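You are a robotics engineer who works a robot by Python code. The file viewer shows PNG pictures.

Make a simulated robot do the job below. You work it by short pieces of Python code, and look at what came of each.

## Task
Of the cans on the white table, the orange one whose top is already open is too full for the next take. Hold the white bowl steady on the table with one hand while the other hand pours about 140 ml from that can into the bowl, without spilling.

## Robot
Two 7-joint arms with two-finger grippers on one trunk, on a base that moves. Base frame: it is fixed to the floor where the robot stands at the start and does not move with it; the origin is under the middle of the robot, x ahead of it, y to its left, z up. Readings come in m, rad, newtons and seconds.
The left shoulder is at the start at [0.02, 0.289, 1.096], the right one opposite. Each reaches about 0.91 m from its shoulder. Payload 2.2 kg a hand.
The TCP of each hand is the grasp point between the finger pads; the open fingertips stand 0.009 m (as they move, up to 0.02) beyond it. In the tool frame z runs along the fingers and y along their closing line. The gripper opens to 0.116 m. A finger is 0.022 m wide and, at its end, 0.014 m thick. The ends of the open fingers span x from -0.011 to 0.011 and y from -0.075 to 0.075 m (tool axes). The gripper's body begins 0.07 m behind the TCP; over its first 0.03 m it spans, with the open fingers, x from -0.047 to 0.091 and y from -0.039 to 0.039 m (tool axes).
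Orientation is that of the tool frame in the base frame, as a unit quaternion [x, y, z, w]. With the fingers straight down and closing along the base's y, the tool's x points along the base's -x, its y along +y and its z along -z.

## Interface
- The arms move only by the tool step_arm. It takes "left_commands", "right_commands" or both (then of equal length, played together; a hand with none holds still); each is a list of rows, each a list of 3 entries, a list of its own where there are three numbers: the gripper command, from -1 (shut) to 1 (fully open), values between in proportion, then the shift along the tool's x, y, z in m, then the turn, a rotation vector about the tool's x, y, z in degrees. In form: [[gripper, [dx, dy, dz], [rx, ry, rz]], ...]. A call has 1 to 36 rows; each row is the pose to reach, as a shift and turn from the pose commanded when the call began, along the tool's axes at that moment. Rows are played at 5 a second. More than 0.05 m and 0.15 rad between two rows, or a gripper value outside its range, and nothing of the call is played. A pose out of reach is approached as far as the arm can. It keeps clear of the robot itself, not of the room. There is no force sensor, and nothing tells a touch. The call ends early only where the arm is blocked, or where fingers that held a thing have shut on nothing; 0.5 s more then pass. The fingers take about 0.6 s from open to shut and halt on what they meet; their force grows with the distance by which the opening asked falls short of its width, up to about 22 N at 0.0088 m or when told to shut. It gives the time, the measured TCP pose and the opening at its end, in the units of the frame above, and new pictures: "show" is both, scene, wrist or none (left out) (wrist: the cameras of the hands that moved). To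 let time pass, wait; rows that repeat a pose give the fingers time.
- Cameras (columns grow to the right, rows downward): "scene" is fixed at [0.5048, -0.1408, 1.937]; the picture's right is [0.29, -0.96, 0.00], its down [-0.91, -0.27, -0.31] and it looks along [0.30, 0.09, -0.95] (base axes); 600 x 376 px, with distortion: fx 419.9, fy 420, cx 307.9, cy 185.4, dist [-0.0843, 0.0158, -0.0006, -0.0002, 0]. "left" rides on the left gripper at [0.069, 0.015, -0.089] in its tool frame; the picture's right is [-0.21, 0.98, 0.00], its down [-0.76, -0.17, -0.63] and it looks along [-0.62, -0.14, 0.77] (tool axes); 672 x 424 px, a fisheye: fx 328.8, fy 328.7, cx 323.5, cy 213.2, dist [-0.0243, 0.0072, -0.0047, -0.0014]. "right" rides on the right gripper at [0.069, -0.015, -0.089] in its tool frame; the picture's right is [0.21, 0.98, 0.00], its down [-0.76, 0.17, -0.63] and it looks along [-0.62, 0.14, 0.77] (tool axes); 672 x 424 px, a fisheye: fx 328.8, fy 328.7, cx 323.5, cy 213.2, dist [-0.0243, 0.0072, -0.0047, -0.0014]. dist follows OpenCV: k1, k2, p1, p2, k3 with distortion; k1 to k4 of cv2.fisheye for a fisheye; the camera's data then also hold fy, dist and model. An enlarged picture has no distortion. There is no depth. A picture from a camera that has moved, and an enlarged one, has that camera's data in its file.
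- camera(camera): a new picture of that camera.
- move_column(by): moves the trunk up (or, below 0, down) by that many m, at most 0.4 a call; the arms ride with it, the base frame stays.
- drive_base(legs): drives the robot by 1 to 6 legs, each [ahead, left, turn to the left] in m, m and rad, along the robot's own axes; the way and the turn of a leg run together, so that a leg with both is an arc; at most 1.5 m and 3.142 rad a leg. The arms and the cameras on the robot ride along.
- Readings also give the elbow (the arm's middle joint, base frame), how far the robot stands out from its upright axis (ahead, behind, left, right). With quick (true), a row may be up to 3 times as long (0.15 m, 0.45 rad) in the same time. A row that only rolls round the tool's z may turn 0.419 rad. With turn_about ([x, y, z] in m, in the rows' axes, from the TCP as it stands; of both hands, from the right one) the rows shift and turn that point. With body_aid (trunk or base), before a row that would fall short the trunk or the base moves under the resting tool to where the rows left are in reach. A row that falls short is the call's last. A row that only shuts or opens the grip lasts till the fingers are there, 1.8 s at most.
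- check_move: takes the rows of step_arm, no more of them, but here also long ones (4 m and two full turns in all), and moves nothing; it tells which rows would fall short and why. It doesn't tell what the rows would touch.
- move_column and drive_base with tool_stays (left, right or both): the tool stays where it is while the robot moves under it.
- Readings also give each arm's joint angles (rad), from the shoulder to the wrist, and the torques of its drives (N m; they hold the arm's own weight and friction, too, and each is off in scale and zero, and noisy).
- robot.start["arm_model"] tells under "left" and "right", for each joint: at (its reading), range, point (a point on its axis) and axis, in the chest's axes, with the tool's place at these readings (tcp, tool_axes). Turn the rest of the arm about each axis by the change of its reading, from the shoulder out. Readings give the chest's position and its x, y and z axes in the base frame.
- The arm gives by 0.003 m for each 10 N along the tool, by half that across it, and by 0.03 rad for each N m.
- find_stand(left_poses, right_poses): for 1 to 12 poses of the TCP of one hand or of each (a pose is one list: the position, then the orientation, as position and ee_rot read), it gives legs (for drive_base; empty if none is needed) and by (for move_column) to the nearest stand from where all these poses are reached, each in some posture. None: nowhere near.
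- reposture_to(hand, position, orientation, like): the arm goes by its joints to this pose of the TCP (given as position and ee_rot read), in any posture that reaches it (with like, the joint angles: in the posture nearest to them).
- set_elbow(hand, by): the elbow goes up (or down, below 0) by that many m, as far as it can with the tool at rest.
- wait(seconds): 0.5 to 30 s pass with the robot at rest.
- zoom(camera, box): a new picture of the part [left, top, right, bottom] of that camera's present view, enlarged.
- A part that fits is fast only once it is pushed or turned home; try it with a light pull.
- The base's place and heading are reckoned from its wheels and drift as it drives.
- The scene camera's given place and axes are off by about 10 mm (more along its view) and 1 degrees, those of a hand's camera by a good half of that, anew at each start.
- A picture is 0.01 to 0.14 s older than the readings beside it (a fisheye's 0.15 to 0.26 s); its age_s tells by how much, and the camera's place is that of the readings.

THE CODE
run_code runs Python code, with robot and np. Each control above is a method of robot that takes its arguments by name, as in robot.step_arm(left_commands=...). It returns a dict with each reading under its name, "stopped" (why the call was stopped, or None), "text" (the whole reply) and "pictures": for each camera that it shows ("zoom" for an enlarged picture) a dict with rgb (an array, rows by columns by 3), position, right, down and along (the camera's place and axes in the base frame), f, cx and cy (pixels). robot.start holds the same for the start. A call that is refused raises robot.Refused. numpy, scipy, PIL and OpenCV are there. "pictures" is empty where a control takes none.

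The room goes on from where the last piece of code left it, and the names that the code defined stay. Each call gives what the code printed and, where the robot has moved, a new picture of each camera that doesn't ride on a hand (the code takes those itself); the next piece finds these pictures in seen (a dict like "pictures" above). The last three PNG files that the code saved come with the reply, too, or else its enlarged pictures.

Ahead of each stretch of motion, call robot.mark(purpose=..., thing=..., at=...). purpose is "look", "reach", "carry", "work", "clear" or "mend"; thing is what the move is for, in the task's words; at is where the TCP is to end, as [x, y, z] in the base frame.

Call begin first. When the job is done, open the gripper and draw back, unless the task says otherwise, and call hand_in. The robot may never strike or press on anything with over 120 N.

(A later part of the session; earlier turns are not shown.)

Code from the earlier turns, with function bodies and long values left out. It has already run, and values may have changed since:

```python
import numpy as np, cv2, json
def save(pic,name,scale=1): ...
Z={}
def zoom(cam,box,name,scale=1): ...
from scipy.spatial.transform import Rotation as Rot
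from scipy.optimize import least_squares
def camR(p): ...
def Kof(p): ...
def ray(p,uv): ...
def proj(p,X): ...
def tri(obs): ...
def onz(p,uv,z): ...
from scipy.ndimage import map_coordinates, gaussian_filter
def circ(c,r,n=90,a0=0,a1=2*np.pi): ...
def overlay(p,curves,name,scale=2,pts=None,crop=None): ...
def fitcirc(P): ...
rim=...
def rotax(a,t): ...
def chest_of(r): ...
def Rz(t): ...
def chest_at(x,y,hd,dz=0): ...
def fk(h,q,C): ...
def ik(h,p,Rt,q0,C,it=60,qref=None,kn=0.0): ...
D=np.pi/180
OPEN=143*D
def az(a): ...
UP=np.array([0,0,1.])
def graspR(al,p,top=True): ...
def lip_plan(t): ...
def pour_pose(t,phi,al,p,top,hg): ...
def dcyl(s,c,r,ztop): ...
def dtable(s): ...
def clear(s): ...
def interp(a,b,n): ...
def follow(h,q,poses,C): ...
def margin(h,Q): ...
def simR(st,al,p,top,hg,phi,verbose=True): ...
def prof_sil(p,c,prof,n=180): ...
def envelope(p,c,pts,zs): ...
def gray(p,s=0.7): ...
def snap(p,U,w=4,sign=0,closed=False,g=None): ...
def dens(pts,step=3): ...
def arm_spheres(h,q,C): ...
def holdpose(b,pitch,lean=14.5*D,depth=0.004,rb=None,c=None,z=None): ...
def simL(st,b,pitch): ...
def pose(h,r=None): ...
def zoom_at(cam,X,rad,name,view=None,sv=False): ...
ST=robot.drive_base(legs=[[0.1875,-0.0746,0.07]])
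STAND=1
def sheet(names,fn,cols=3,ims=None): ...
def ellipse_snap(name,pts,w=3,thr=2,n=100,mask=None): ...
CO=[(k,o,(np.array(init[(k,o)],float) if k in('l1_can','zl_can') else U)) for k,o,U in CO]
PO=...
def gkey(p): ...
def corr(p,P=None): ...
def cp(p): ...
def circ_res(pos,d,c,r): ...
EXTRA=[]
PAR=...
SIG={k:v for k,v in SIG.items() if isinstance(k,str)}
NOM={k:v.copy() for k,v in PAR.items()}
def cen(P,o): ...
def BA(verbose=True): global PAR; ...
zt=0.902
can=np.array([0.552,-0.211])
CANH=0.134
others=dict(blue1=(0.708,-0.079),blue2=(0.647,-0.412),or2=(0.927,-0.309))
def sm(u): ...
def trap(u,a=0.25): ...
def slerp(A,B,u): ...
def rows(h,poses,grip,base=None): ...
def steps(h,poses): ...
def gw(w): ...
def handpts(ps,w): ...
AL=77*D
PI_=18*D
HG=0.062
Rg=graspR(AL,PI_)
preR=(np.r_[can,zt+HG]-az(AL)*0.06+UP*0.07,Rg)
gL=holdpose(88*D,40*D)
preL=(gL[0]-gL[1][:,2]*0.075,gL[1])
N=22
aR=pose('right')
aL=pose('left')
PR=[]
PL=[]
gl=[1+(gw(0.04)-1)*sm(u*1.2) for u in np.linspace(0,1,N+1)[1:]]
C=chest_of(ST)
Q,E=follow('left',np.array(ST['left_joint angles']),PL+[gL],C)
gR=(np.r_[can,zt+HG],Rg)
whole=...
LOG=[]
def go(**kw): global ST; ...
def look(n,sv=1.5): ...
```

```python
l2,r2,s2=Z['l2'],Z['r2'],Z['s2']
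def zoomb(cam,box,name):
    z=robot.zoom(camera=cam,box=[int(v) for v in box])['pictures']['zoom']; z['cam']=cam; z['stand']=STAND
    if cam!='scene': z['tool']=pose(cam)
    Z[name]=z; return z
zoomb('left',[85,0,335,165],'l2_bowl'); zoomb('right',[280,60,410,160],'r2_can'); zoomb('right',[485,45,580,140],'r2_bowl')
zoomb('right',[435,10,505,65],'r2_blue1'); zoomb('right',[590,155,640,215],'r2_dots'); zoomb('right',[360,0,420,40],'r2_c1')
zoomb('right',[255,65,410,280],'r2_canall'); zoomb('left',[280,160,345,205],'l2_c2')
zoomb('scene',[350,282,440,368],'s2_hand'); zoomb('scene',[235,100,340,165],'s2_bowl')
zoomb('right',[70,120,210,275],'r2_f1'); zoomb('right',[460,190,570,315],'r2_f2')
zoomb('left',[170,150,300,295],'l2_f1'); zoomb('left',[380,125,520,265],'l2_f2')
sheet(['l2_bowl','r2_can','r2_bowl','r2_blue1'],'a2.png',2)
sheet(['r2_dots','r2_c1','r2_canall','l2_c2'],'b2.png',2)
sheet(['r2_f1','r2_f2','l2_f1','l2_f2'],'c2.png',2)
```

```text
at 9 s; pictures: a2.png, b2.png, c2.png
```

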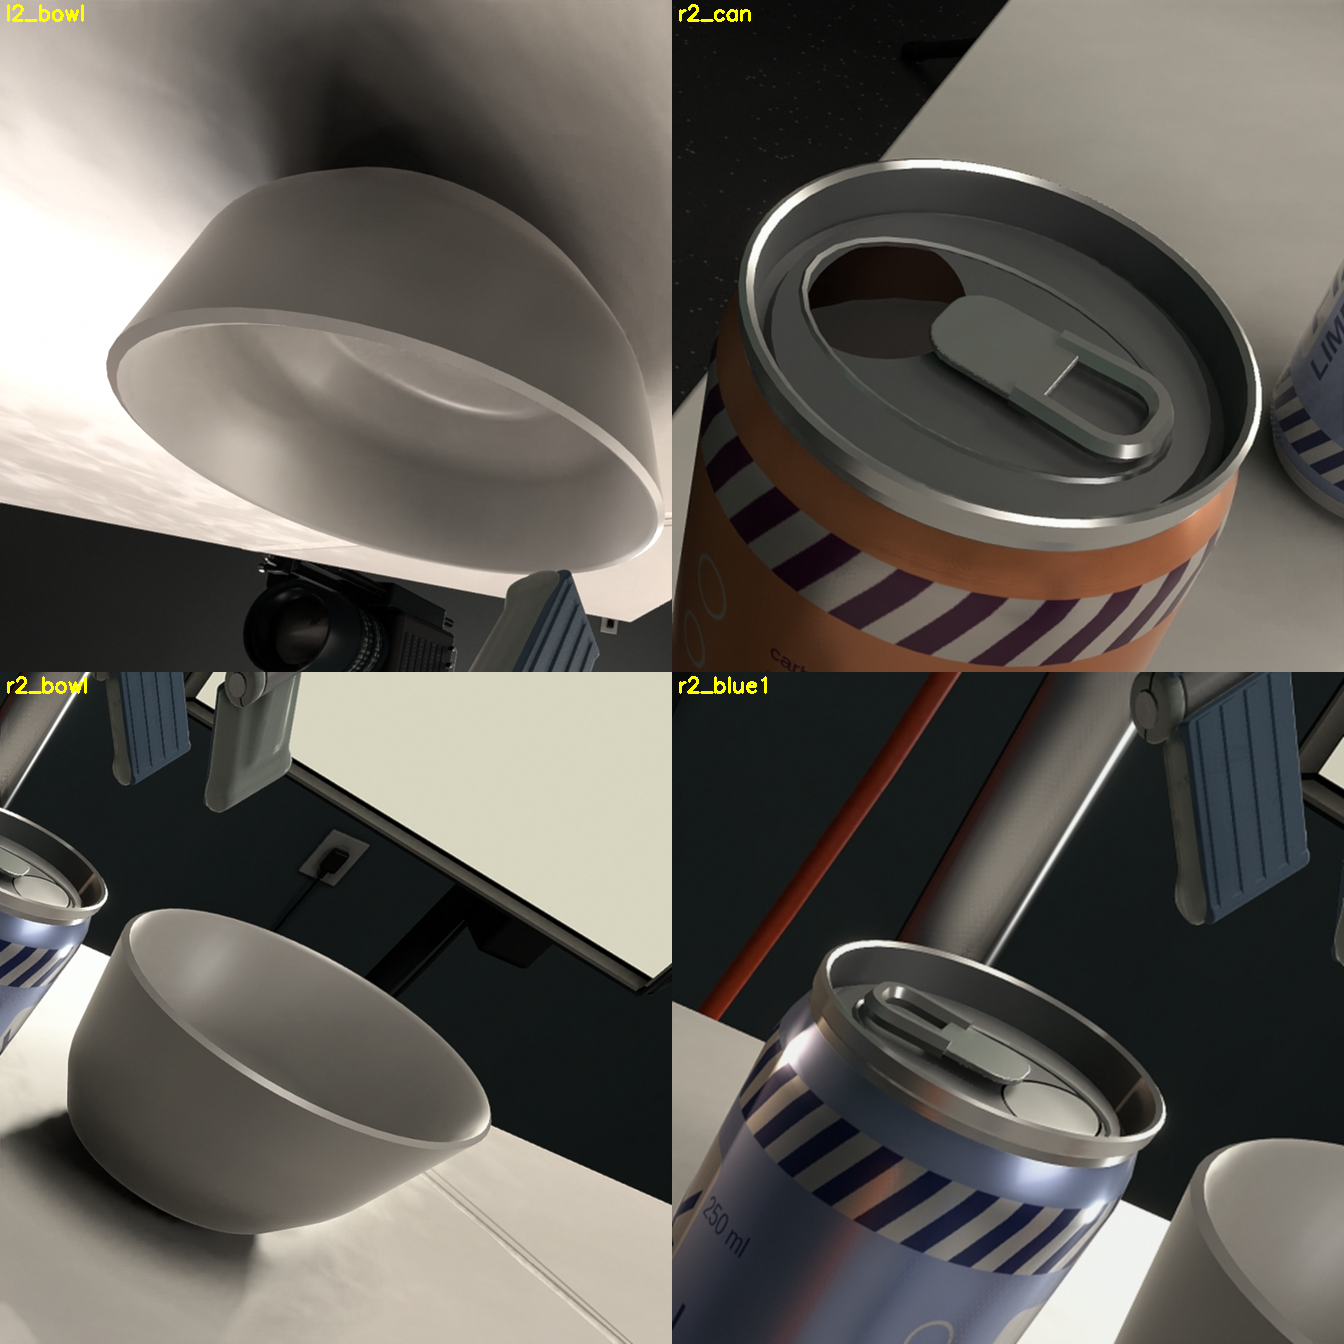

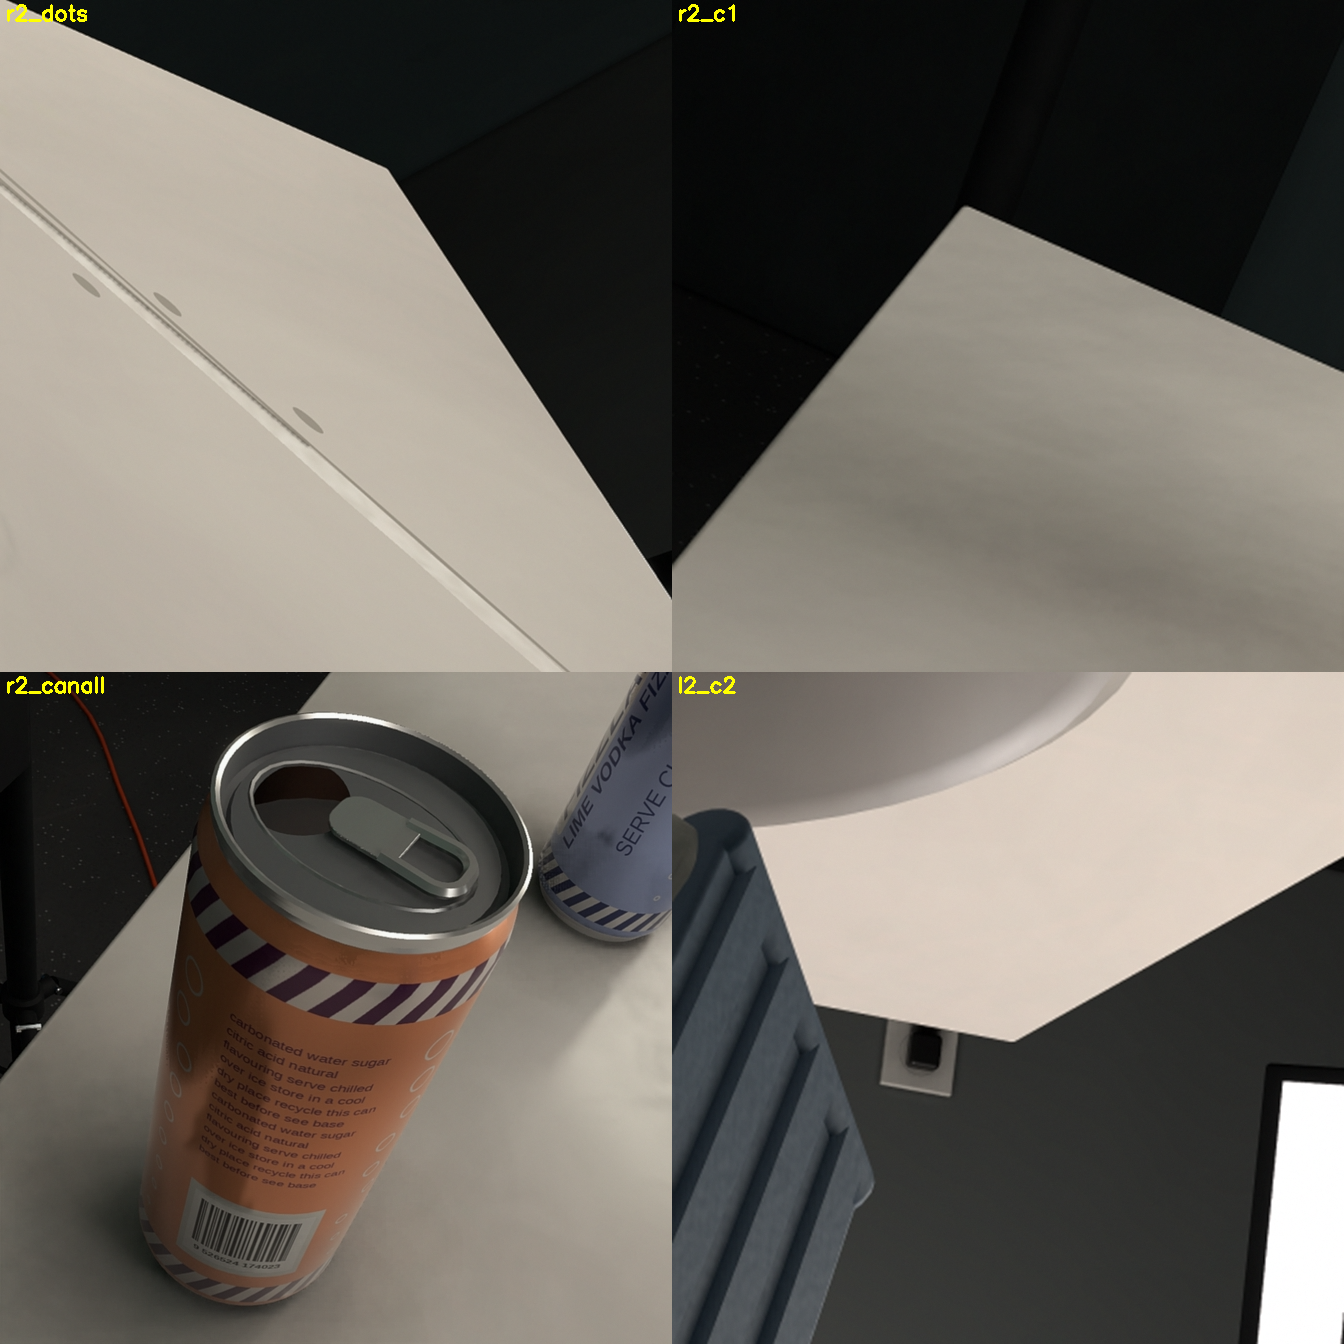

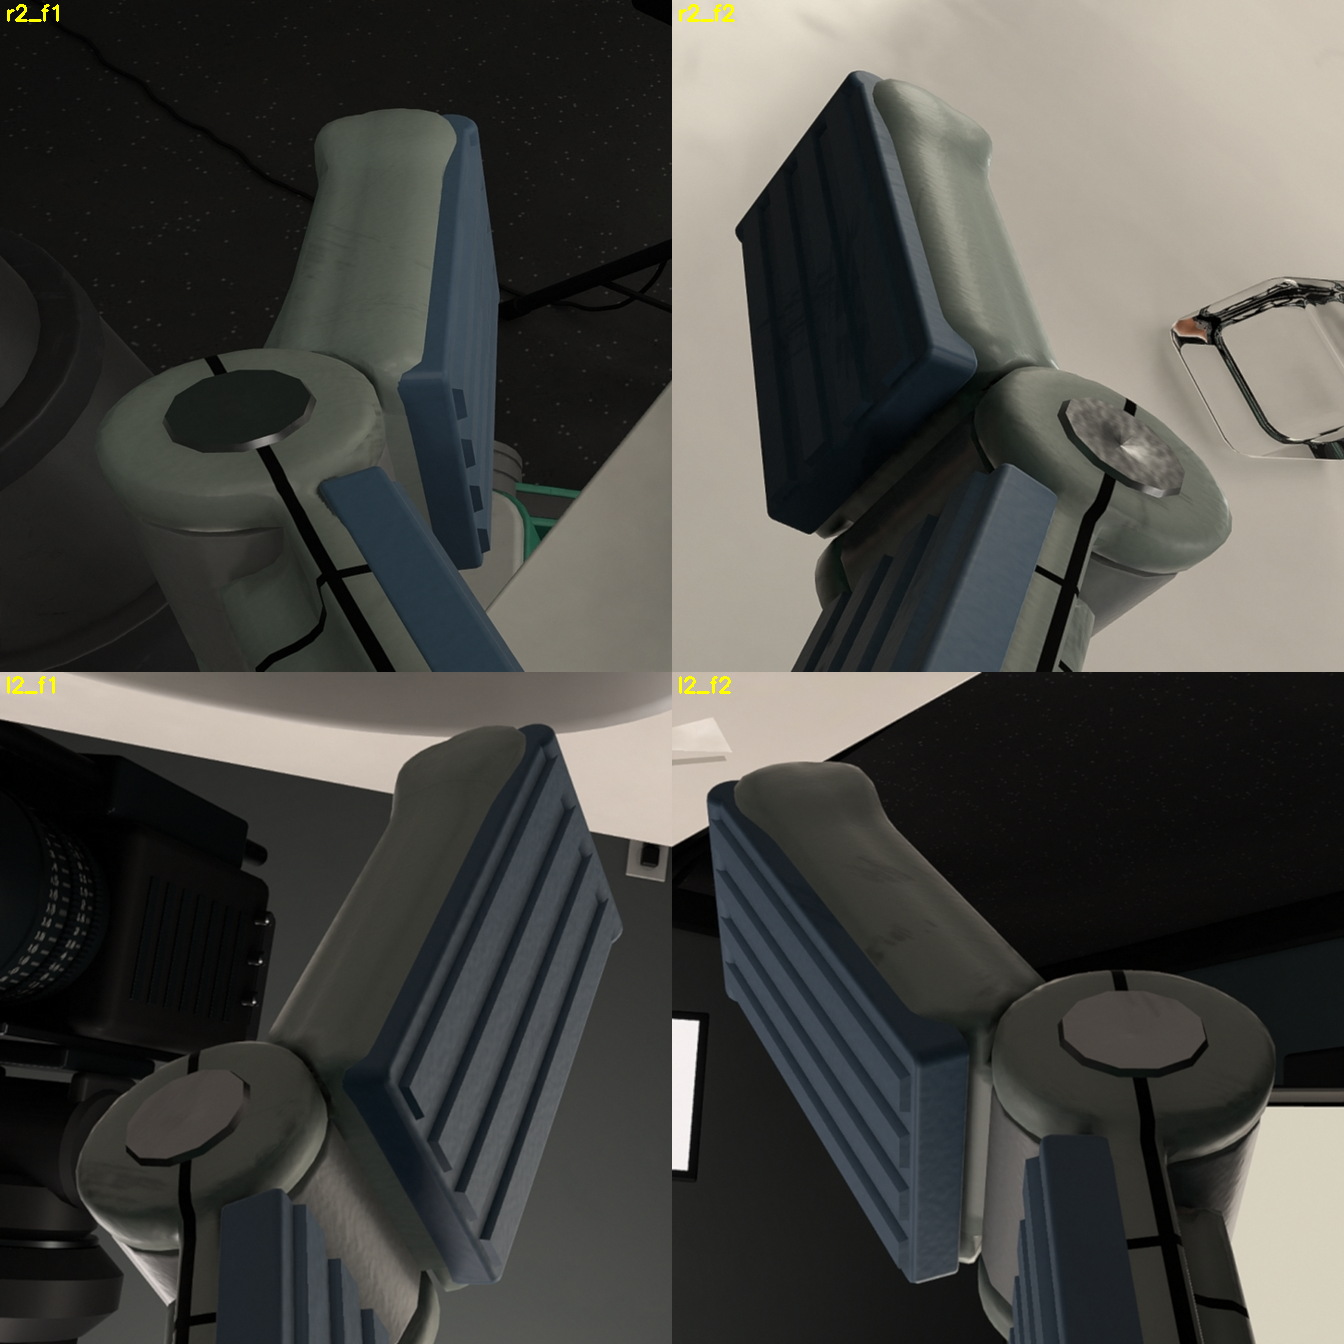

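```python
save(Z['s2_hand'],'s2_hand.png',2)
new={('l2_bowl','bowl'):[(107,372),(135,322),(230,307),(400,331),(520,380),(620,446),(665,520),(640,560),(560,572),(400,548),(260,500),(150,435)],
('r2_bowl','bowl'):[(122,265),(170,236),(300,272),(420,351),(491,447),(440,476),(330,450),(200,372),(145,312)],
('s0_bowl','bowl'):proj(Z['s0_bowl'],onz(Z['z_bowl'],rim['z_bowl'],0.96))}
ims=[]
for (k,o),v in new.items():
    U=ellipse_snap(k,v,w=2.5,mask=(lambda V:V[:,1]<250) if k=='s0_bowl' else None); CO.append((k,o,U)); ims.append(overlay(Z[k],[],None,1,pts=U))
sheet([k for k,o in new],'a3.png',3,ims)
```

```text
at 9 s; pictures: s2_hand.png
```

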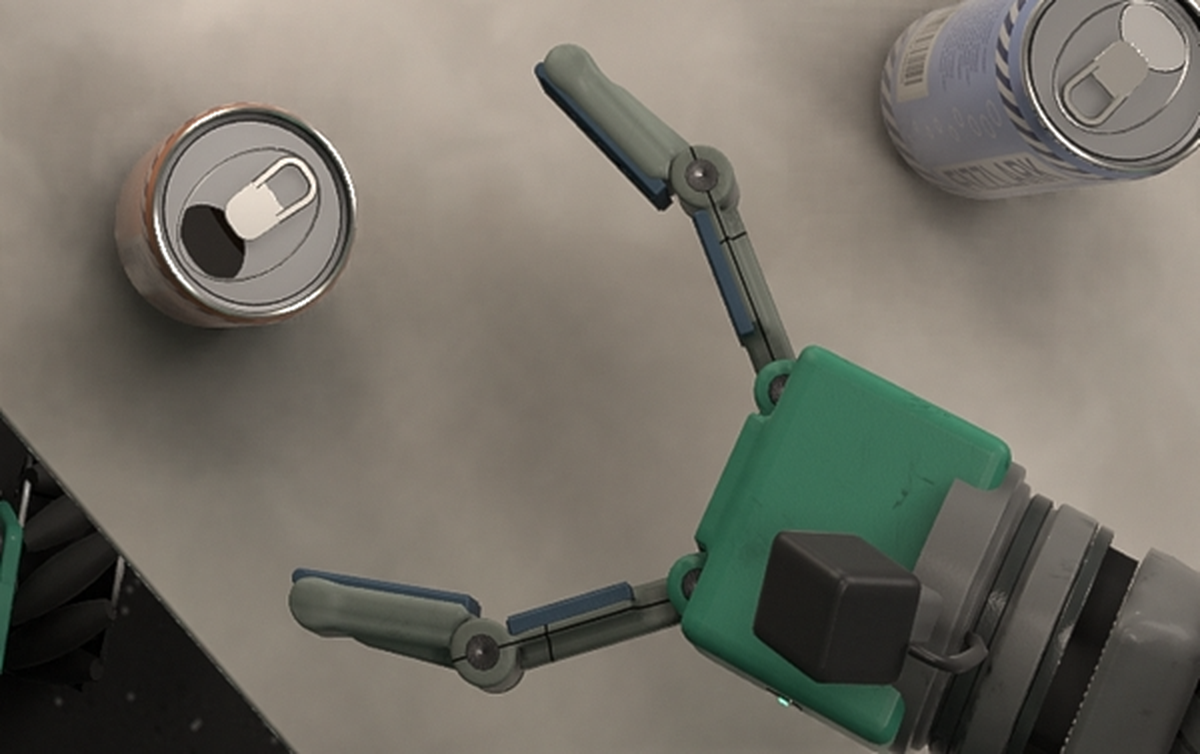

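```python
CO=[c for c in CO if c[0] not in('z_bowl','r1_or2','zl_can','l1_can')]
CO.append(('r2_can','can',np.array([(68,282),(100,210),(160,175),(250,158),(400,188),(520,270),(589,390),(565,475)],float)))
CO.append(('r2_blue1','blue1',np.array([(150,285),(200,268),(300,283),(400,330),(470,390),(494,440)],float)))
PO+=[('r2_dots','d1',(86.5,285.5)),('r2_dots','d2',(167.5,304)),('r2_dots','d3',(308,420)),('r2_dots','c2',(388,167.5)),('r2_c1','c1',(293,204)),('l2_c2','c2',(344,370))]
# finger marks: (view, hand, tool pose, feature, sx, sy, uv)
TR,TL=pose('right'),pose('left')
FO=[('r2_f1',TR,'rk',1,-1,(240,408)),('r2_f2',TR,'rk',1,1,(451,443)),('s2_hand',TR,'rk',1,-1,(482/2-.25,652/2-.25)),('s2_hand',TR,'rk',1,1,(701.5/2-.25,175/2-.25)),
('l2_f1',TL,'lk',1,-1,(187,443)),('l2_f2',TL,'lk',1,1,(462,357)),('r2_blue1',TL,'lk',1,1,(474,37)),('r2_bowl',TL,'lk',1,-1,(235,12)),
('l2_f1',TL,'lt',1,-1,(548,58)),('l2_f1',TL,'lt',-1,-1,(622,257)),('l2_f1',TL,'lb',1,-1,(372,410)),('l2_f1',TL,'lb',-1,-1,(498,605)),
('l2_f2',TL,'lt',1,1,(37,122)),('l2_f2',TL,'lt',-1,1,(54,322)),('l2_f2',TL,'lb',1,1,(243,392)),('l2_f2',TL,'lb',-1,1,(240,608)),
('r2_blue1',TL,'lt',1,1,(543,249)),('r2_blue1',TL,'lt',-1,1,(636,190)),
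('r2_f1',TR,'rt',1,-1,(475,122)),('r2_f1',TR,'rt',-1,-1,(500,300)),('r2_f1',TR,'rb',1,-1,(447,378)),('r2_f1',TR,'rb',-1,-1,(482,565)),
('r2_f2',TR,'rt',1,1,(182,73)),('r2_f2',TR,'rt',-1,1,(64,231)),('r2_f2',TR,'rb',1,1,(262,342)),('r2_f2',TR,'rb',-1,1,(97,517))]
PAR.update(fx=np.array([0.012,0.0105]),rk=np.array([0.06,-0.03]),lk=np.array([0.03,-0.025]),lt=np.array([0.019,0.018]),lb=np.array([0.019,-0.02]),rt=np.array([0.065,0.008]),rb=np.array([0.052,-0.028]))
FO2=[(Z[k],T,f,sx,sy,ray(Z[k],uv)@camR(Z[k]),np.linalg.norm(T[0]-Z[k]['position'])) for k,T,f,sx,sy,uv in FO]
def fres(P):
    out=[]
    for p,T,f,sx,sy,dc,d0 in FO2:
        own=d0<0.13
        Q=dict(P); 
        if own: Q[gkey(p)]=0
        pos,R=corr(p,Q); X=T[0]+T[1]@np.array([sx*P['fx'][0 if f[1]=='k' else 1],sy*P[f][0],P[f][1]])
        out.append(np.cross(X-pos,R@dc)*d0/np.linalg.norm(X-pos)/((0.0002 if f[1]=='k' else 0.0005) if own else 0.001))
    out.append([(P['fx'][1]-0.0106)/0.0005]); out.append([(P['tube'][0]-0.0012)/0.0001])
    return np.concatenate(out)
EXTRA[:]=[fres]
BA(); print(np.round(fres(PAR),1))
```

```text
zl_bowl bowl 71 0.19; zr_bowl bowl 89 0.26; l1_bowl bowl 66 0.29; r1_bowl bowl 93 0.18; z_can can 83 0.48; zr_can can 91 0.29; z_blue blue1 87 0.46; zr_bowl blue1 79 0.57; l1_blue1 blue1 59 0.76; r1_blue1 blue1 82 0.30; z_can2 or2 60 0.50; l1_or2 or2 82 0.74; l2_bowl bowl 70 0.28; r2_bowl bowl 92 0.28; s0_bowl bowl 52 0.44; r2_can can 8 0.17; r2_blue1 blue1 6 0.23; l1_dots d1 0.17; l1_dots d2 0.16; l1_dots d3 0.13; r1_dots d1 0.07; r1_dots d2 0.06; r1_dots d3 0.10; s_dots d1 0.08; s_dots d2 0.21; s_dots d3 0.10; zl_bowl d1 0.10; zl_bowl d2 0.12; zl_bowl d3 0.09; zr_bowl d1 0.16; zr_bowl d2 0.03; l1_c1 c1 0.69; r1_c1 c1 0.48; s_c1 c1 0.73; l1_c2 c2 0.56; r1_c2 c2 0.31; s_c2 c2 0.19; l0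 c1 2.46; r2_dots d1 0.21; r2_dots d2 0.08; r2_dots d3 0.10; r2_dots c2 0.18; r2_c1 c1 0.69; l2_c2 c2 0.37; 
cost 60.24865206197749
scene [-0.0059  0.0057 -0.0006  0.0025 -0.0035  0.0143] [0.0024 0.0022 0.002  0.0022 0.0024 0.0016]
left [-0.007   0.0013  0.0061 -0.0036  0.0027  0.0026] [0.0002 0.0006 0.001  0.0017 0.002  0.0016]
right [-0.0062  0.0024  0.0019 -0.0007  0.0085 -0.0001] [0.0002 0.0006 0.001  0.0015 0.0015 0.0012]
odo [-0.0015  0.0006 -0.0017] [0.0009 0.0013 0.0018]
zt [0.9015] [0.0009]
zc [1.0344 0.0238] [0.0007 0.0001]
tube [0.0013 0.0004] [0.0001 0.0002]
bowl [ 0.9472 -0.0011  0.9692  0.0743] [0.0008 0.0005 0.0008 0.0003]
can [ 0.5531 -0.2153] [0.0006 0.0007]
blue1 [ 0.709  -0.0833] [0.0006 0.0005]
or2 [ 0.9267 -0.3145] [0.0009 0.0008]
c1 [0.7989 0.3209] [0.001 0.001]
c2 [ 1.385  -0.0444] [0.0022 0.001 ]
left [-0.      0.      0.      0.0003  0.001   0.    ]
right [ 0.     -0.0002  0.0001 -0.0004  0.      0.0011]
left [ 0.0003  0.0002  0.0003 -0.0002  0.0001 -0.0002]
right [-0.0001 -0.0001  0.0002  0.0006 -0.0012 -0.0021]
fx [0.0127 0.0108] [0.0005 0.0002]
rk [ 0.0608 -0.0376] [0.0006 0.0009]
lk [ 0.038  -0.0265] [0.0004 0.001 ]
lt [0.0198 0.0164] [0.0003 0.001 ]
lb [ 0.0265 -0.0237] [0.0003 0.001 ]
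rt [0.0654 0.0087] [0.0007 0.0011]
rb [ 0.052  -0.0292] [0.0005 0.001 ]
left [-0.0001  0.0002 -0.     -0.0006 -0.0005 -0.0007]
right [ 0.0002 -0.0005 -0.0003  0.0009  0.0019 -0.002 ]
[-0.4  0.2  0.3  0.5 -0.1  0.7 -0.7  0.2 -0.  -0.2  0.3 -0.1 -0.2 -0.2  0.7 -0.   0.5  0.5  0.  -0.  -0.1 -0.1  0.2  0.6 -0.1  0.1 -0.5 -0.  -0.2
  0.4 -0.7 -1.3 -1.4  0.4  1.1  0.3  0.1  0.2  0.1 -0.  -0.5 -0.2 -0.  -0.8 -0.7 -0.1  0.7 -0.5 -0.2  0.  -0.4 -0.3  0.3  0.1  0.4  0.1 -0.  -0.4
 -0.3 -0.1 -0.7 -0.2  0.1 -0.1 -0.2 -0.1  0.3 -0.5 -0.  -0.1  0.1 -0.1  0.7 -1.2  0.5 -0.1 -0.  -0.1  0.3  0.7]
at 9 s; pictures: none, as the robot has not moved
```

```python
zt=float(PAR['zt'][0]); can=PAR['can'].copy(); bowl=PAR['bowl'][:2].copy(); zr=0.9695; RB=0.0747
others.update(blue1=tuple(PAR['blue1']),or2=tuple(PAR['or2']),blue2=tuple(onz(cp('sc'),(457,289),1.0345)[:2])); print(others)
zs=np.arange(0.965,0.897,-0.003)
p=cp('r2_bowl')
A,_=snap(p,dens([(115,277),(92,322),(72,368),(67,410),(72,450),(90,482),(130,515),(170,540)]),5)
B,_=snap(p,dens([(170,540),(210,556),(250,562),(290,558),(330,548),(365,533),(420,500),(470,468)]),5)
q=cp('l2_bowl')
A2,_=snap(q,dens([(125,332),(170,270),(215,213),(260,185),(300,172),(350,167),(400,170)]),5)
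B2,_=snap(q,dens([(400,170),(460,184),(520,218),(570,265),(615,325),(642,380),(657,470)]),5)
print(np.c_[zs,zs-zt,envelope(p,bowl,A,zs)[:,1],envelope(p,bowl,B,zs)[:,1],envelope(q,bowl,A2,zs)[:,1],envelope(q,bowl,B2,zs)[:,1]])
def fit_coax(p,pts,c=None,x0=(0.045,0.908)):
    c=bowl if c is None else c; d=ray(p,pts)
    s=least_squares(lambda x:circ_res(p['position'],d,np.r_[c,x[1]],x[0]),x0,x_scale=0.001); return s.x,np.std(s.fun)
print('floor l1',fit_coax(cp('l1_bowl'),[(235,150),(217,200),(225,255),(270,313),(330,348),(390,364),(450,360),(510,330),(541,270)]))
print('floor r1',fit_coax(cp('r1_bowl'),[(175,250),(210,295),(270,322),(340,327),(410,310),(465,275),(490,225)]))
print('floor s',fit_coax(cp('z_bowl'),[(221,220),(240,176),(270,155),(300,150),(335,157),(365,180),(381,222),(365,268),(238,268)]))
print('kink l1',fit_coax(cp('l1_bowl'),[(140,230),(160,310),(215,380),(300,428),(400,447),(480,438),(560,390)]))
print('kink r1',fit_coax(cp('r1_bowl'),[(125,300),(170,370),(250,410),(340,418),(440,397),(520,340),(560,250)]))
print('inner rim l2',fitcirc(onz(q,[(119,370),(150,333),(230,322),(400,345),(520,396),(610,460),(655,520)],0.970)))
def enh(k,sc=1):
    g=gray(Z[k],1.0); e=np.log(g+5)-gaussian_filter(np.log(g+5),14); return np.repeat(np.clip(128+e*1100,0,255).astype(np.uint8)[...,None],3,2)
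sheet(['l1_bowl','r1_bowl','s0_bowl','r2_bowl'],'a4.png',2,[enh('l1_bowl'),enh('r1_bowl'),enh('s0_bowl'),overlay(p,[],None,1,pts=np.r_[A,B])])
```

```text
{'blue1': (np.float64(0.7090240737910121), np.float64(-0.0833119032491569)), 'blue2': (np.float64(0.6456588591190142), np.float64(-0.41541739267170574)), 'or2': (np.float64(0.926657093360101), np.float64(-0.3144507861966495))}
[[ 0.965   0.0635  0.0749  0.0735  0.0737  0.0751]
 [ 0.962   0.0605  0.0733  0.0728  0.073   0.0734]
 [ 0.959   0.0575  0.072   0.0721  0.0722  0.0721]
 [ 0.956   0.0545  0.0715  0.0713  0.0715  0.0713]
 [ 0.953   0.0515  0.0708  0.0703  0.0707  0.0706]
 [ 0.95    0.0485  0.07    0.0699  0.07    0.0699]
 [ 0.947   0.0455  0.0692  0.0691  0.0692  0.0691]
 [ 0.944   0.0425  0.0685  0.0683  0.0684  0.0683]
 [ 0.941   0.0395  0.0677  0.0676  0.0677  0.0675]
 [ 0.938   0.0365  0.0669  0.0668  0.0669  0.0665]
 [ 0.935   0.0335  0.0662  0.066   0.0662  0.0654]
 [ 0.932   0.0305  0.0654  0.0653  0.0654  0.0645]
 [ 0.929   0.0275  0.0645  0.0643  0.0643  0.0639]
 [ 0.926   0.0245  0.0631  0.0629  0.0627  0.063 ]
 [ 0.923   0.0215  0.0614  0.0612  0.0609  0.0612]
 [ 0.92    0.0185  0.0592  0.059   0.059   0.059 ]
 [ 0.917   0.0155  0.0569  0.0568  0.0568  0.0568]
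 [ 0.914   0.0125  0.0547  0.0546  0.0545  0.0545]
 [ 0.911   0.0095  0.0525  0.0523  0.0522  0.0522]
 [ 0.908   0.0065  0.0497  0.0497  0.0497  0.0495]
 [ 0.905   0.0035  0.044   0.0442  0.047   0.0465]
 [ 0.902   0.0005  0.0371  0.0378  0.0444  0.0434]
 [ 0.899  -0.0025  0.0301  0.0316  0.0419  0.0404]]
floor l1 (array([0.0463, 0.9108]), np.float64(0.0008053019684719698))
floor r1 (array([0.0454, 0.9127]), np.float64(0.0009407480013599469))
floor s (array([0.0457, 0.9088]), np.float64(0.000233466110118423))
kink l1 (array([0.0623, 0.9308]), np.float64(0.0004672391949551468))
kink r1 (array([0.0597, 0.935 ]), np.float64(0.0005260888842766328))
inner rim l2 (array([ 0.9473, -0.0027]), np.float64(0.07231642765384887), np.float64(0.0010055027889037274))
at 9 s; pictures: a4.png
```

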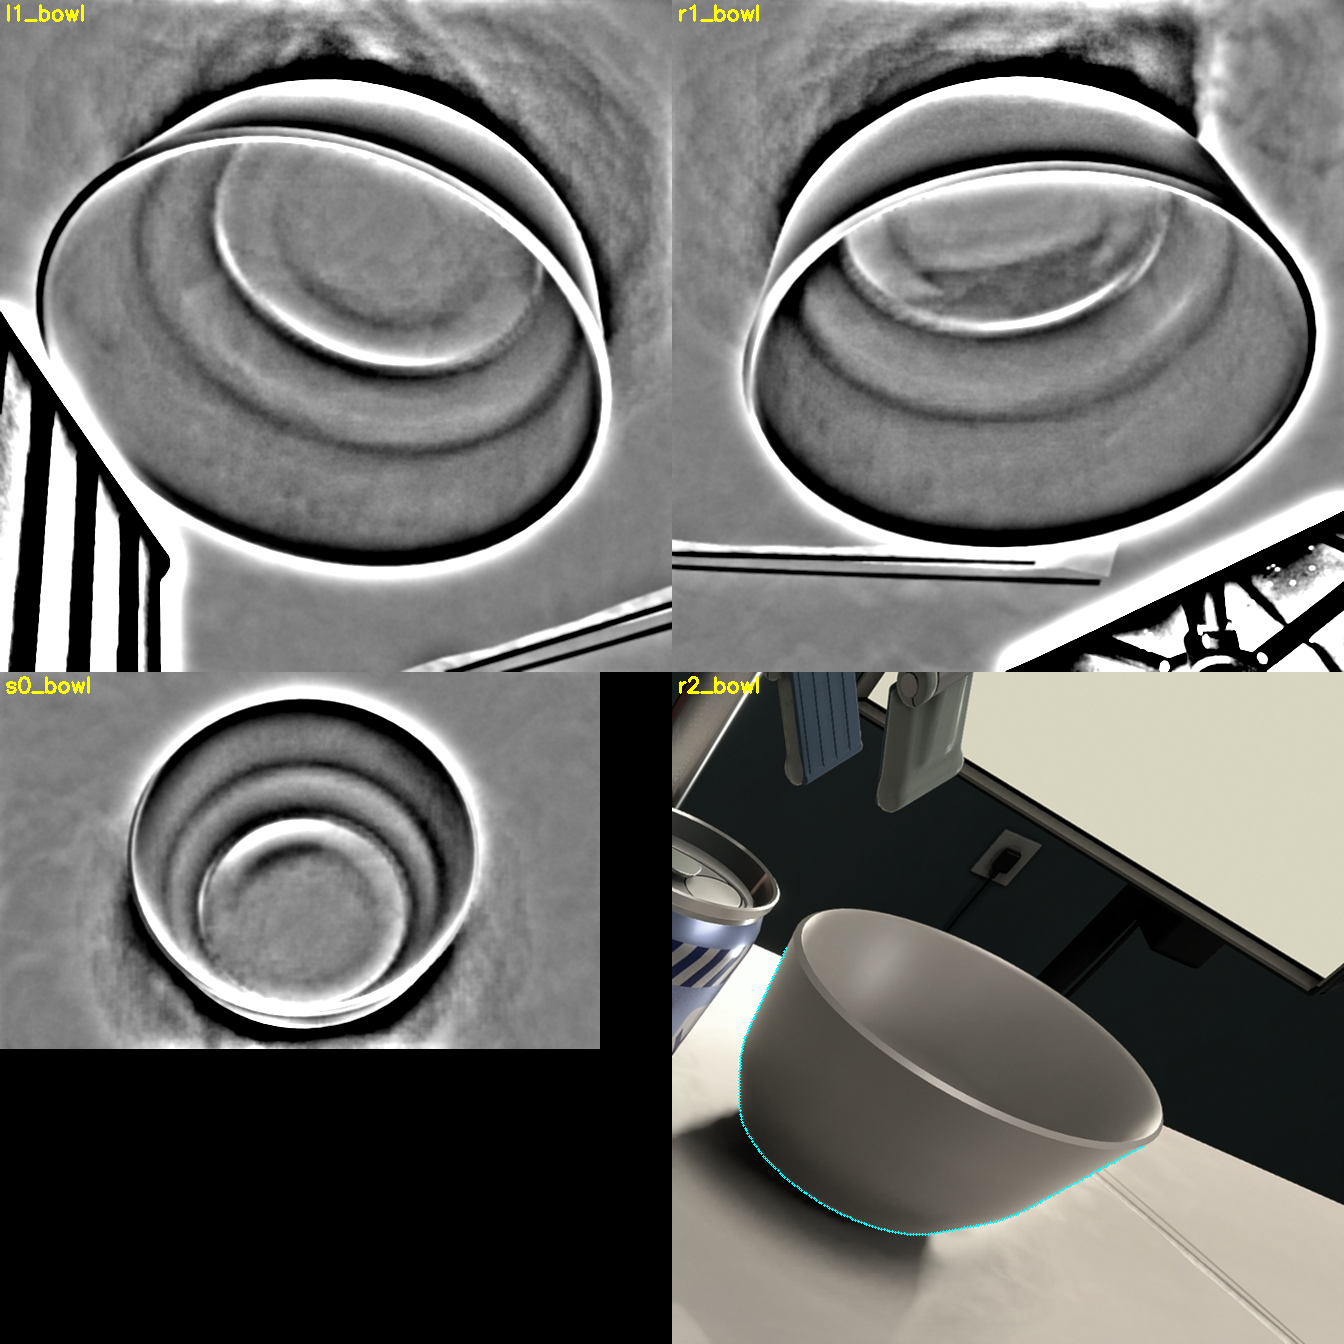

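```python
def fit_multi(obs,x0):
    L=[(cp(k),ray(cp(k),u)) for k,u in obs]
    s=least_squares(lambda x:np.concatenate([circ_res(p['position'],d,np.r_[bowl,x[1]],x[0]) for p,d in L]),x0,x_scale=0.001); return s.x,np.std(s.fun)
print('floor',fit_multi([('l1_bowl',[(235,150),(217,200),(225,255),(270,313),(330,348),(390,364),(450,360),(510,330),(541,270)]),('r1_bowl',[(175,250),(210,295),(270,322),(340,327),(410,310),(465,275),(490,225)]),('s0_bowl',[(201,245),(215,195),(250,162),(300,150),(355,163),(395,200),(406,245),(390,292)]),('l2_bowl',[(335,345),(370,375),(430,401),(490,414),(530,415)])],(0.045,0.91)))
print('kink',fit_multi([('l1_bowl',[(141,230),(165,315),(222,382),(310,432),(420,454),(500,438),(560,393)]),('r1_bowl',[(135,320),(180,372),(250,410),(340,421),(440,397),(520,340),(558,250)]),('s0_bowl',[(166,210),(190,143),(245,102),(300,93),(360,104),(415,146),(438,200)])],(0.06,0.93)))
print('inner',fit_multi([('l1_bowl',[(281,235),(300,280),(350,315),(410,328),(470,312)]),('s0_bowl',[(235,235),(260,190),(300,178),(350,195),(378,240),(360,285)])],(0.03,0.908)))
p=cp('r2_can')
def oncyl(p,uv,c,r,far=True):
    out=[]
    for d in np.atleast_2d(ray(p,uv)):
        o=p['position'][:2]-c; a=d[:2]@d[:2]; b=o@d[:2]; t=(-b+(1 if far else -1)*np.sqrt(b*b-a*(o@o-r*r)))/a; out.append(p['position']+t*d)
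    return np.array(out)
print('level',oncyl(p,[(160,305),(220,298),(270,303)],can,0.026)[:,2]-zt)
print('hole centre',tri([(cp('z_can'),(268,188)),(cp('zr_can'),(346,465)),(p,(214,302))]))
for zl_ in (1.030,1.032):
    X=onz(p,[(137,300),(160,260),(215,246),(270,262),(292,295),(215,359),(160,343)],zl_); v=X[:,:2]-can
    print(zl_,np.c_[v@az(OPEN)[:2],v@az(OPEN+np.pi/2)[:2]].round(4).tolist())
X=onz(cp('z_can'),[(244,180),(250,198),(262,211),(280,216),(292,200),(250,163),(268,163)],1.031);v=X[:,:2]-can; print(np.c_[v@az(OPEN)[:2],v@az(OPEN+np.pi/2)[:2]].round(4).tolist())
X=onz(cp('s2_hand'),np.array([(253,184),(276,221),(277,164),(308,202),(213,241),(308,165)])/2,1.033); print(X); v=X[4]-X[5]; print(np.arctan2(v[1],v[0])/D)
p=cp('r2_canall')
for uv in [(183,230),(165,370),(141,530),(500,290),(430,430),(340,590)]:
    d=ray(p,uv); n=np.array([-d[1],d[0]]);n/=np.linalg.norm(n); print(round((can-p['position'][:2])@n,4),end=' ')
overlay(p,[circ([*can,1.0355],0.0245),circ([*can,1.022],0.0265),circ([*can,zt+0.006],0.0265),circ([*can,zt+0.062],0.0265)],'o2.png',1.5);
```

```text
floor (array([0.0455, 0.9126]), np.float64(0.0011837081576295016))
kink (array([0.0604, 0.9343]), np.float64(0.0011410273985227389))
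inner (array([0.0323, 0.9081]), np.float64(0.0010373798964326605))
level [0.1158 0.1159 0.1158]
hole centre (array([ 0.5437, -0.2076,  1.0309]), array([0.0001, 0.0001, 0.0001]))
1.03 [[0.0184, 0.0036], [0.0197, -0.0033], [0.0166, -0.0093], [0.0112, -0.0112], [0.0072, -0.0082], [0.0087, 0.0057], [0.0138, 0.0074]]
1.032 [[0.0175, 0.006], [0.0187, -0.0007], [0.0157, -0.0066], [0.0104, -0.0084], [0.0064, -0.0054], [0.0079, 0.0081], [0.0129, 0.0098]]
[[0.0171, -0.0076], [0.0191, -0.0018], [0.0185, 0.0039], [0.0147, 0.0088], [0.0082, 0.0072], [0.012, -0.0107], [0.0071, -0.007]]
[[ 0.5595 -0.2137  1.033 ]
 [ 0.5525 -0.2213  1.033 ]
 [ 0.5657 -0.2183  1.033 ]
 [ 0.559  -0.2278  1.033 ]
 [ 0.5436 -0.2075  1.033 ]
 [ 0.5676 -0.2257  1.033 ]]
142.73082480794898
-0.0265 -0.0259 -0.0257 0.0269 0.0284 0.029
at 9 s; pictures: o2.png
```

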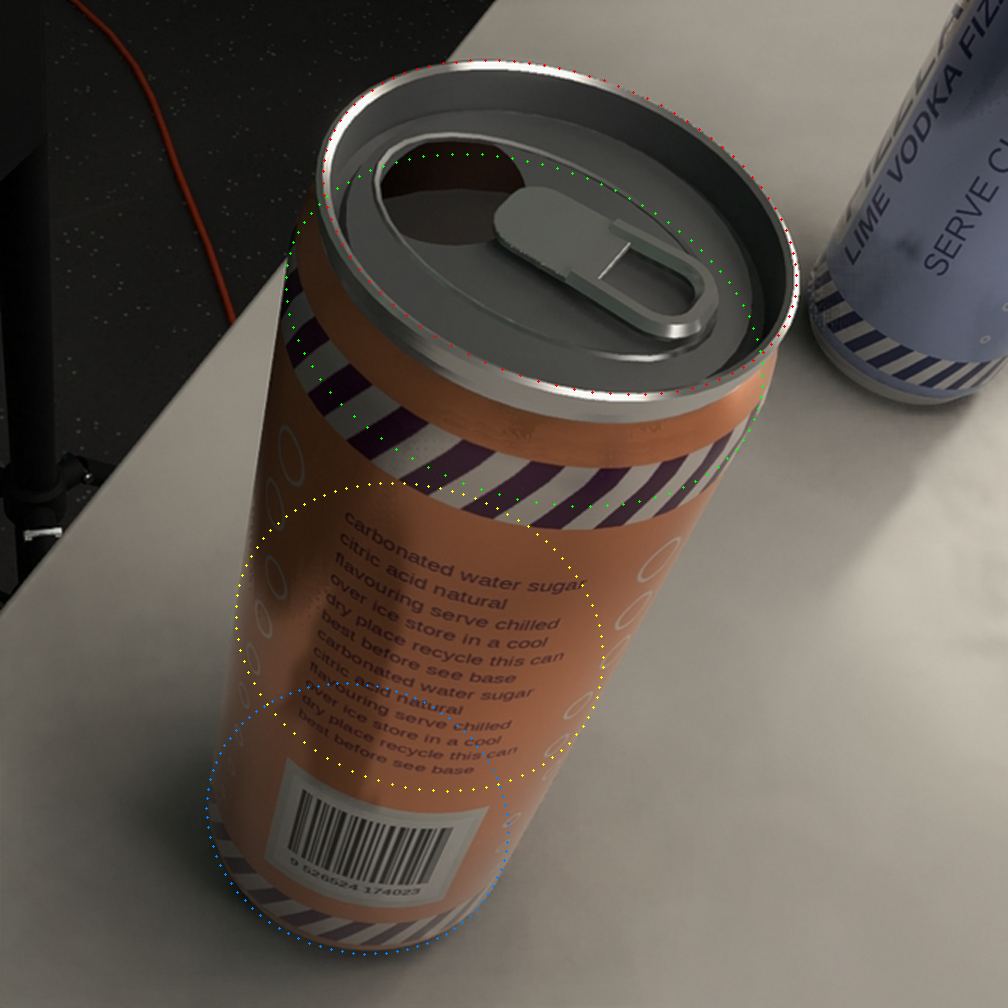

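```python
OPEN=142.7*D
def lip_plan(t):
    td=t/D
    h=np.interp(td,[0,20,30,36,45,60,75,90],[0.115,0.084,0.068,0.060,0.050,0.037,0.029,0.025])
    d=np.interp(td,[0,20,30,36,45,60,75,90],[-0.03,0.016,0.027,0.031,0.035,0.038,0.038,0.038])
    return h,d
def gpose(al,p): return np.r_[can,zt+HG]+az(al)*0.004,graspR(al,p)
HG=0.063
def canpose(t,phi):
    # can frame: origin at the base's centre, x toward the opening, z along the axis
    Rc=rotax(np.cross(UP,az(phi)),t)@Rz(phi); h,d=lip_plan(t)
    lip=np.r_[bowl,zr+h]-az(phi)*(RB-d)
    return lip-Rc@np.array([0.0245,0,CANH]),Rc
CAN0=(np.r_[can,zt],Rz(OPEN))
def rel(A,B): return A[1].T@(B[0]-A[0]),A[1].T@B[1]
def mul(A,B): return A[0]+A[1]@B[0],A[1]@B[1]
def inv(A): return -A[1].T@A[0],A[1].T
def dbowl(X):
    r=np.hypot(X[:,0]-bowl[0],X[:,1]-bowl[1]); zz=np.linspace(0.905,zr,30); rr=np.interp(zz,[0.905,0.927,zr],[0.047,0.0642,RB])
    return np.hypot(r[:,None]-rr,X[:,2:3]-zz).min()
def canpts(c):
    L=np.array([(r*np.cos(a),r*np.sin(a),z) for z in np.linspace(0,CANH,28) for r in [0.0265 if z<0.127 else 0.025] for a in np.linspace(0,2*np.pi,24,endpoint=False)]); return c[0]+L@c[1].T
def handpts(ps,w):
    p,R=ps; L=[(x,s*y,z) for x in(-.013,.013) for s in(-1,1) for y,z in((w/2-.002,.017),(w/2+.012,.017),(w/2+.017,-.005),(w/2+.027,-.027),(w/2+.018,-.05))]
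    L+=[(x,y,z) for x in np.linspace(-.047,.091,7) for y in(-.039,0,.039) for z in(-.07,-.1)]
    return np.c_[p+np.array(L)@R.T,np.zeros(len(L))]
C=chest_of(ST)
b=96*D; pt=28*D
g0=holdpose(b,pt,depth=0,rb=0.0686,z=0.9525); gL=(g0[0]-g0[1][:,2]*0.012,g0[1])
QL,E=follow('left',np.array(ST['left_joint angles']),interp(pose('left'),gL,6),C); print('L',gL[0],E.max(),QL[-1]); SL=arm_spheres('left',QL[-1],C)
for al,p_,ph0,ph1 in((77,18,104,110),(77,14,104,110),(77,14,108,108),(77,14,112,112),(80,14,108,108),(72,14,112,112)):
    g=gpose(al*D,p_*D); G=rel(CAN0,g)
    cs=[canpose(t*D,np.interp(t,[20,80],[ph0,ph1])*D) for t in (20,30,36,45,52,60,68,75,82,90)]
    path=interp(pose('right'),g,4)+interp(g,(g[0]+UP*0.06,g[1]),2)+interp((g[0]+UP*0.06,g[1]),mul(cs[0],G),8)
    Q0,E0=follow('right',np.array(ST['right_joint angles']),path,C)
    Q,E=follow('right',Q0[-1],[mul(c,G) for c in cs],C); SS=[arm_spheres('right',q,C) for q in Q]
    cl=[clear(s) for s in SS]; cm={k:round(float(min(c[k] for c in cl)),3) for k in cl[0]}
    print(al,p_,ph0,ph1,'err',E0.max().round(3),E.max().round(3),cm,'bowl-can %.3f bowl-hand %.3f'%(min(dbowl(canpts(c)) for c in cs),min(dbowl(handpts(mul(c,G),0.053)) for c in cs)),'arms %.3f'%min((np.linalg.norm(s[:,None,:3]-SL[None,:,:3],axis=2)-s[:,None,3]-SL[None,:,3]).min() for s in SS))
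    print('   grasp',Q0[3].round(2),{k:round(float(v),3) for k,v in clear(arm_spheres('right',Q0[3],C)).items() if v<0.08},margin('right',Q0).min().round(3));print(Q[[0,3,5,7,9]].round(2))
```

```text
L [0.9341 0.0691 0.9628] 1.3124972798089404e-05 [ 1.9642 -0.2225  0.1039  0.9113  0.1533 -0.5075  0.2288]
77 18 104 110 err 0.0 0.0 {'blue1': 0.027, 'blue2': 0.02, 'or2': 0.093, 'table': 0.046, 'glass': 0.159, 'cube': 0.094} bowl-can 0.008 bowl-hand 0.001 arms 0.040
   grasp [ 1.97  1.14  0.56  2.37  1.1  -0.24  0.09] {'blue2': 0.045, 'table': 0.035} 0.07
[[ 1.4   0.38  1.6   1.19  0.71  0.48  0.46]
 [ 1.5   0.3   1.44  1.15  0.66  0.64  0.27]
 [ 1.55  0.25  1.35  1.13  0.63  0.73  0.15]
 [ 1.6   0.2   1.26  1.12  0.58  0.81  0.04]
 [ 1.65  0.14  1.18  1.11  0.53  0.91 -0.06]]
77 14 104 110 err 0.0 0.0 {'blue1': 0.032, 'blue2': -0.015, 'or2': 0.082, 'table': 0.046, 'glass': 0.153, 'cube': 0.088} bowl-can 0.008 bowl-hand 0.002 arms 0.048
   grasp [ 1.93  1.14  0.56  2.35  1.1  -0.33  0.06] {'blue2': 0.046, 'table': 0.028} 0.076
[[ 1.27  0.38  1.8   1.2   0.64  0.47  0.34]
 [ 1.38  0.33  1.63  1.17  0.59  0.62  0.14]
 [ 1.44  0.3   1.54  1.15  0.55  0.7   0.02]
 [ 1.5   0.26  1.45  1.14  0.51  0.79 -0.09]
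 [ 1.56  0.21  1.37  1.14  0.45  0.89 -0.19]]
77 14 108 108 err 0.0 0.0 {'blue1': 0.028, 'blue2': 0.002, 'or2': 0.064, 'table': 0.046, 'glass': 0.147, 'cube': 0.088} bowl-can 0.008 bowl-hand 0.002 arms 0.047
   grasp [ 1.93  1.14  0.56  2.35  1.1  -0.33  0.06] {'blue2': 0.046, 'table': 0.028} 0.076
[[ 1.34  0.37  1.68  1.12  0.86  0.35  0.2 ]
 [ 1.41  0.33  1.58  1.15  0.64  0.57  0.13]
 [ 1.46  0.3   1.5   1.15  0.56  0.69  0.05]
 [ 1.52  0.25  1.42  1.16  0.5   0.81 -0.04]
 [ 1.57  0.2   1.33  1.15  0.46  0.93 -0.15]]
77 14 112 112 err 0.0 0.0 {'blue1': 0.037, 'blue2': 0.027, 'or2': 0.046, 'table': 0.046, 'glass': 0.143, 'cube': 0.09} bowl-can 0.008 bowl-hand 0.002 arms 0.049
   grasp [ 1.93  1.14  0.56  2.35  1.1  -0.33  0.06] {'blue2': 0.046, 'table': 0.028} 0.076
[[ 1.45  0.35  1.48  1.04  1.26  0.21 -0.05]
 [ 1.48  0.32  1.45  1.08  0.79  0.44  0.06]
 [ 1.52  0.29  1.39  1.1   0.66  0.56  0.02]
 [ 1.57  0.25  1.31  1.12  0.57  0.69 -0.04]
 [ 1.63  0.19  1.23  1.13  0.51  0.81 -0.12]]
80 14 108 108 err 0.0 0.0 {'blue1': 0.036, 'blue2': 0.022, 'or2': 0.055, 'table': 0.046, 'glass': 0.145, 'cube': 0.088} bowl-can 0.008 bowl-hand 0.001 arms 0.048
   grasp [ 2.    1.08  0.48  2.32  1.01 -0.4   0.15] {'blue2': 0.036, 'table': 0.028} 0.084
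[[ 1.43  0.38  1.53  1.1   1.1   0.27  0.09]
 [ 1.48  0.33  1.46  1.12  0.79  0.51  0.09]
 [ 1.54  0.29  1.39  1.13  0.71  0.64  0.03]
 [ 1.6   0.24  1.3   1.14  0.65  0.77 -0.05]
 [ 1.65  0.17  1.22  1.13  0.6   0.89 -0.15]]
72 14 112 112 err 0.0 0.272 {'blue1': 0.055, 'blue2': 0.103, 'or2': -0.037, 'table': 0.04, 'glass': 0.028, 'cube': 0.055} bowl-can 0.008 bowl-hand 0.000 arms 0.079
   grasp [ 1.71  1.25  0.81  2.4   1.35 -0.2  -0.23] {'blue2': 0.064, 'table': 0.028} 0.032
[[ 1.79  0.18  0.71  1.09  2.51 -0.23 -0.6 ]
 [ 1.93 -0.11  0.24  1.12  2.84 -0.33 -0.78]
 [ 1.95 -0.38 -0.21  1.14  2.84 -0.37 -0.51]
 [ 1.94 -0.38 -0.45  1.22  2.84 -0.38 -0.6 ]
 [ 1.94 -0.38 -0.62  1.4   2.84 -0.43 -0.72]]
at 9 s; pictures: none, as the robot has not moved
```

```python
def handpts(ps,w):
    p,R=ps; prof=np.array([(w/2-.002,.017),(w/2+.012,.017),(w/2+.014,.006),(w/2+.016,-.005),(w/2+.02,-.016),(w/2+.026,-.027),(w/2+.018,-.05)])
    L=[(x,s*y,z) for x in(-.012,-.006,0,.006,.012) for s in(-1,1) for y,z in prof]
    L+=[(x,y,z) for x in np.linspace(-.047,.091,9) for y in(-.039,0,.039) for z in(-.07,-.1)]
    return np.c_[p+np.array(L)@R.T,np.zeros(len(L))]
def dbowl(X):
    r=np.hypot(X[:,0]-bowl[0],X[:,1]-bowl[1]); zz=np.linspace(0.905,zr+0.001,60); rr=np.interp(zz,[0.905,0.927,zr],[0.047,0.0642,RB])
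    d=np.hypot(r[:,None]-rr,X[:,2:3]-zz).min(1); ins=(X[:,2]<zr)&(r<np.interp(X[:,2],zz,rr)); return np.where(ins,-d,d).min()
def canpose(t,phi,hd=None):
    Rc=rotax(np.cross(UP,az(phi)),t)@Rz(phi); h,d=lip_plan(t) if hd is None else hd
    lip=np.r_[bowl,zr+h]-az(phi)*(RB-d)
    return lip-Rc@np.array([0.0245,0,CANH]),Rc
for HG in (0.042,0.05,0.063):
    G=rel(CAN0,gpose(77*D,20*D)); print('HG',HG)
    for t in (30,36,42,50,60,70,80):
        o=[]
        for d in (0.022,0.026,0.030,0.034,0.04,0.046):
            for h in np.arange(0.01,0.13,0.002):
                c=canpose(t*D,108*D,(h,d)); X=np.r_[canpts(c),handpts(mul(c,G),0.053)[:,:3]]
                if dbowl(X)>=0.006 and X[:,2].min()>zt+0.008: break
            o.append(round(float(h),3))
        print('  ',t,o)
```

```text
HG 0.042
   30 [0.058, 0.096, 0.102, 0.106, 0.112, 0.104]
   36 [0.05, 0.052, 0.056, 0.092, 0.098, 0.104]
   42 [0.042, 0.042, 0.048, 0.052, 0.086, 0.09]
   50 [0.03, 0.034, 0.038, 0.04, 0.046, 0.05]
   60 [0.024, 0.026, 0.028, 0.03, 0.034, 0.038]
   70 [0.018, 0.02, 0.022, 0.022, 0.026, 0.026]
   80 [0.014, 0.014, 0.016, 0.016, 0.016, 0.018]
HG 0.05
   30 [0.09, 0.094, 0.1, 0.104, 0.102, 0.098]
   36 [0.05, 0.052, 0.086, 0.09, 0.096, 0.1]
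   42 [0.042, 0.042, 0.048, 0.078, 0.084, 0.088]
   50 [0.03, 0.034, 0.038, 0.04, 0.046, 0.074]
   60 [0.024, 0.026, 0.028, 0.03, 0.034, 0.038]
   70 [0.018, 0.02, 0.022, 0.022, 0.026, 0.026]
   80 [0.014, 0.014, 0.016, 0.016, 0.016, 0.018]
HG 0.063
   30 [0.088, 0.092, 0.092, 0.09, 0.088, 0.098]
   36 [0.076, 0.08, 0.084, 0.088, 0.088, 0.082]
   42 [0.042, 0.07, 0.074, 0.076, 0.082, 0.084]
   50 [0.03, 0.034, 0.038, 0.064, 0.068, 0.072]
   60 [0.024, 0.026, 0.028, 0.03, 0.052, 0.058]
   70 [0.018, 0.02, 0.022, 0.022, 0.026, 0.04]
   80 [0.014, 0.014, 0.016, 0.016, 0.016, 0.018]
at 9 s; pictures: none, as the robot has not moved
```

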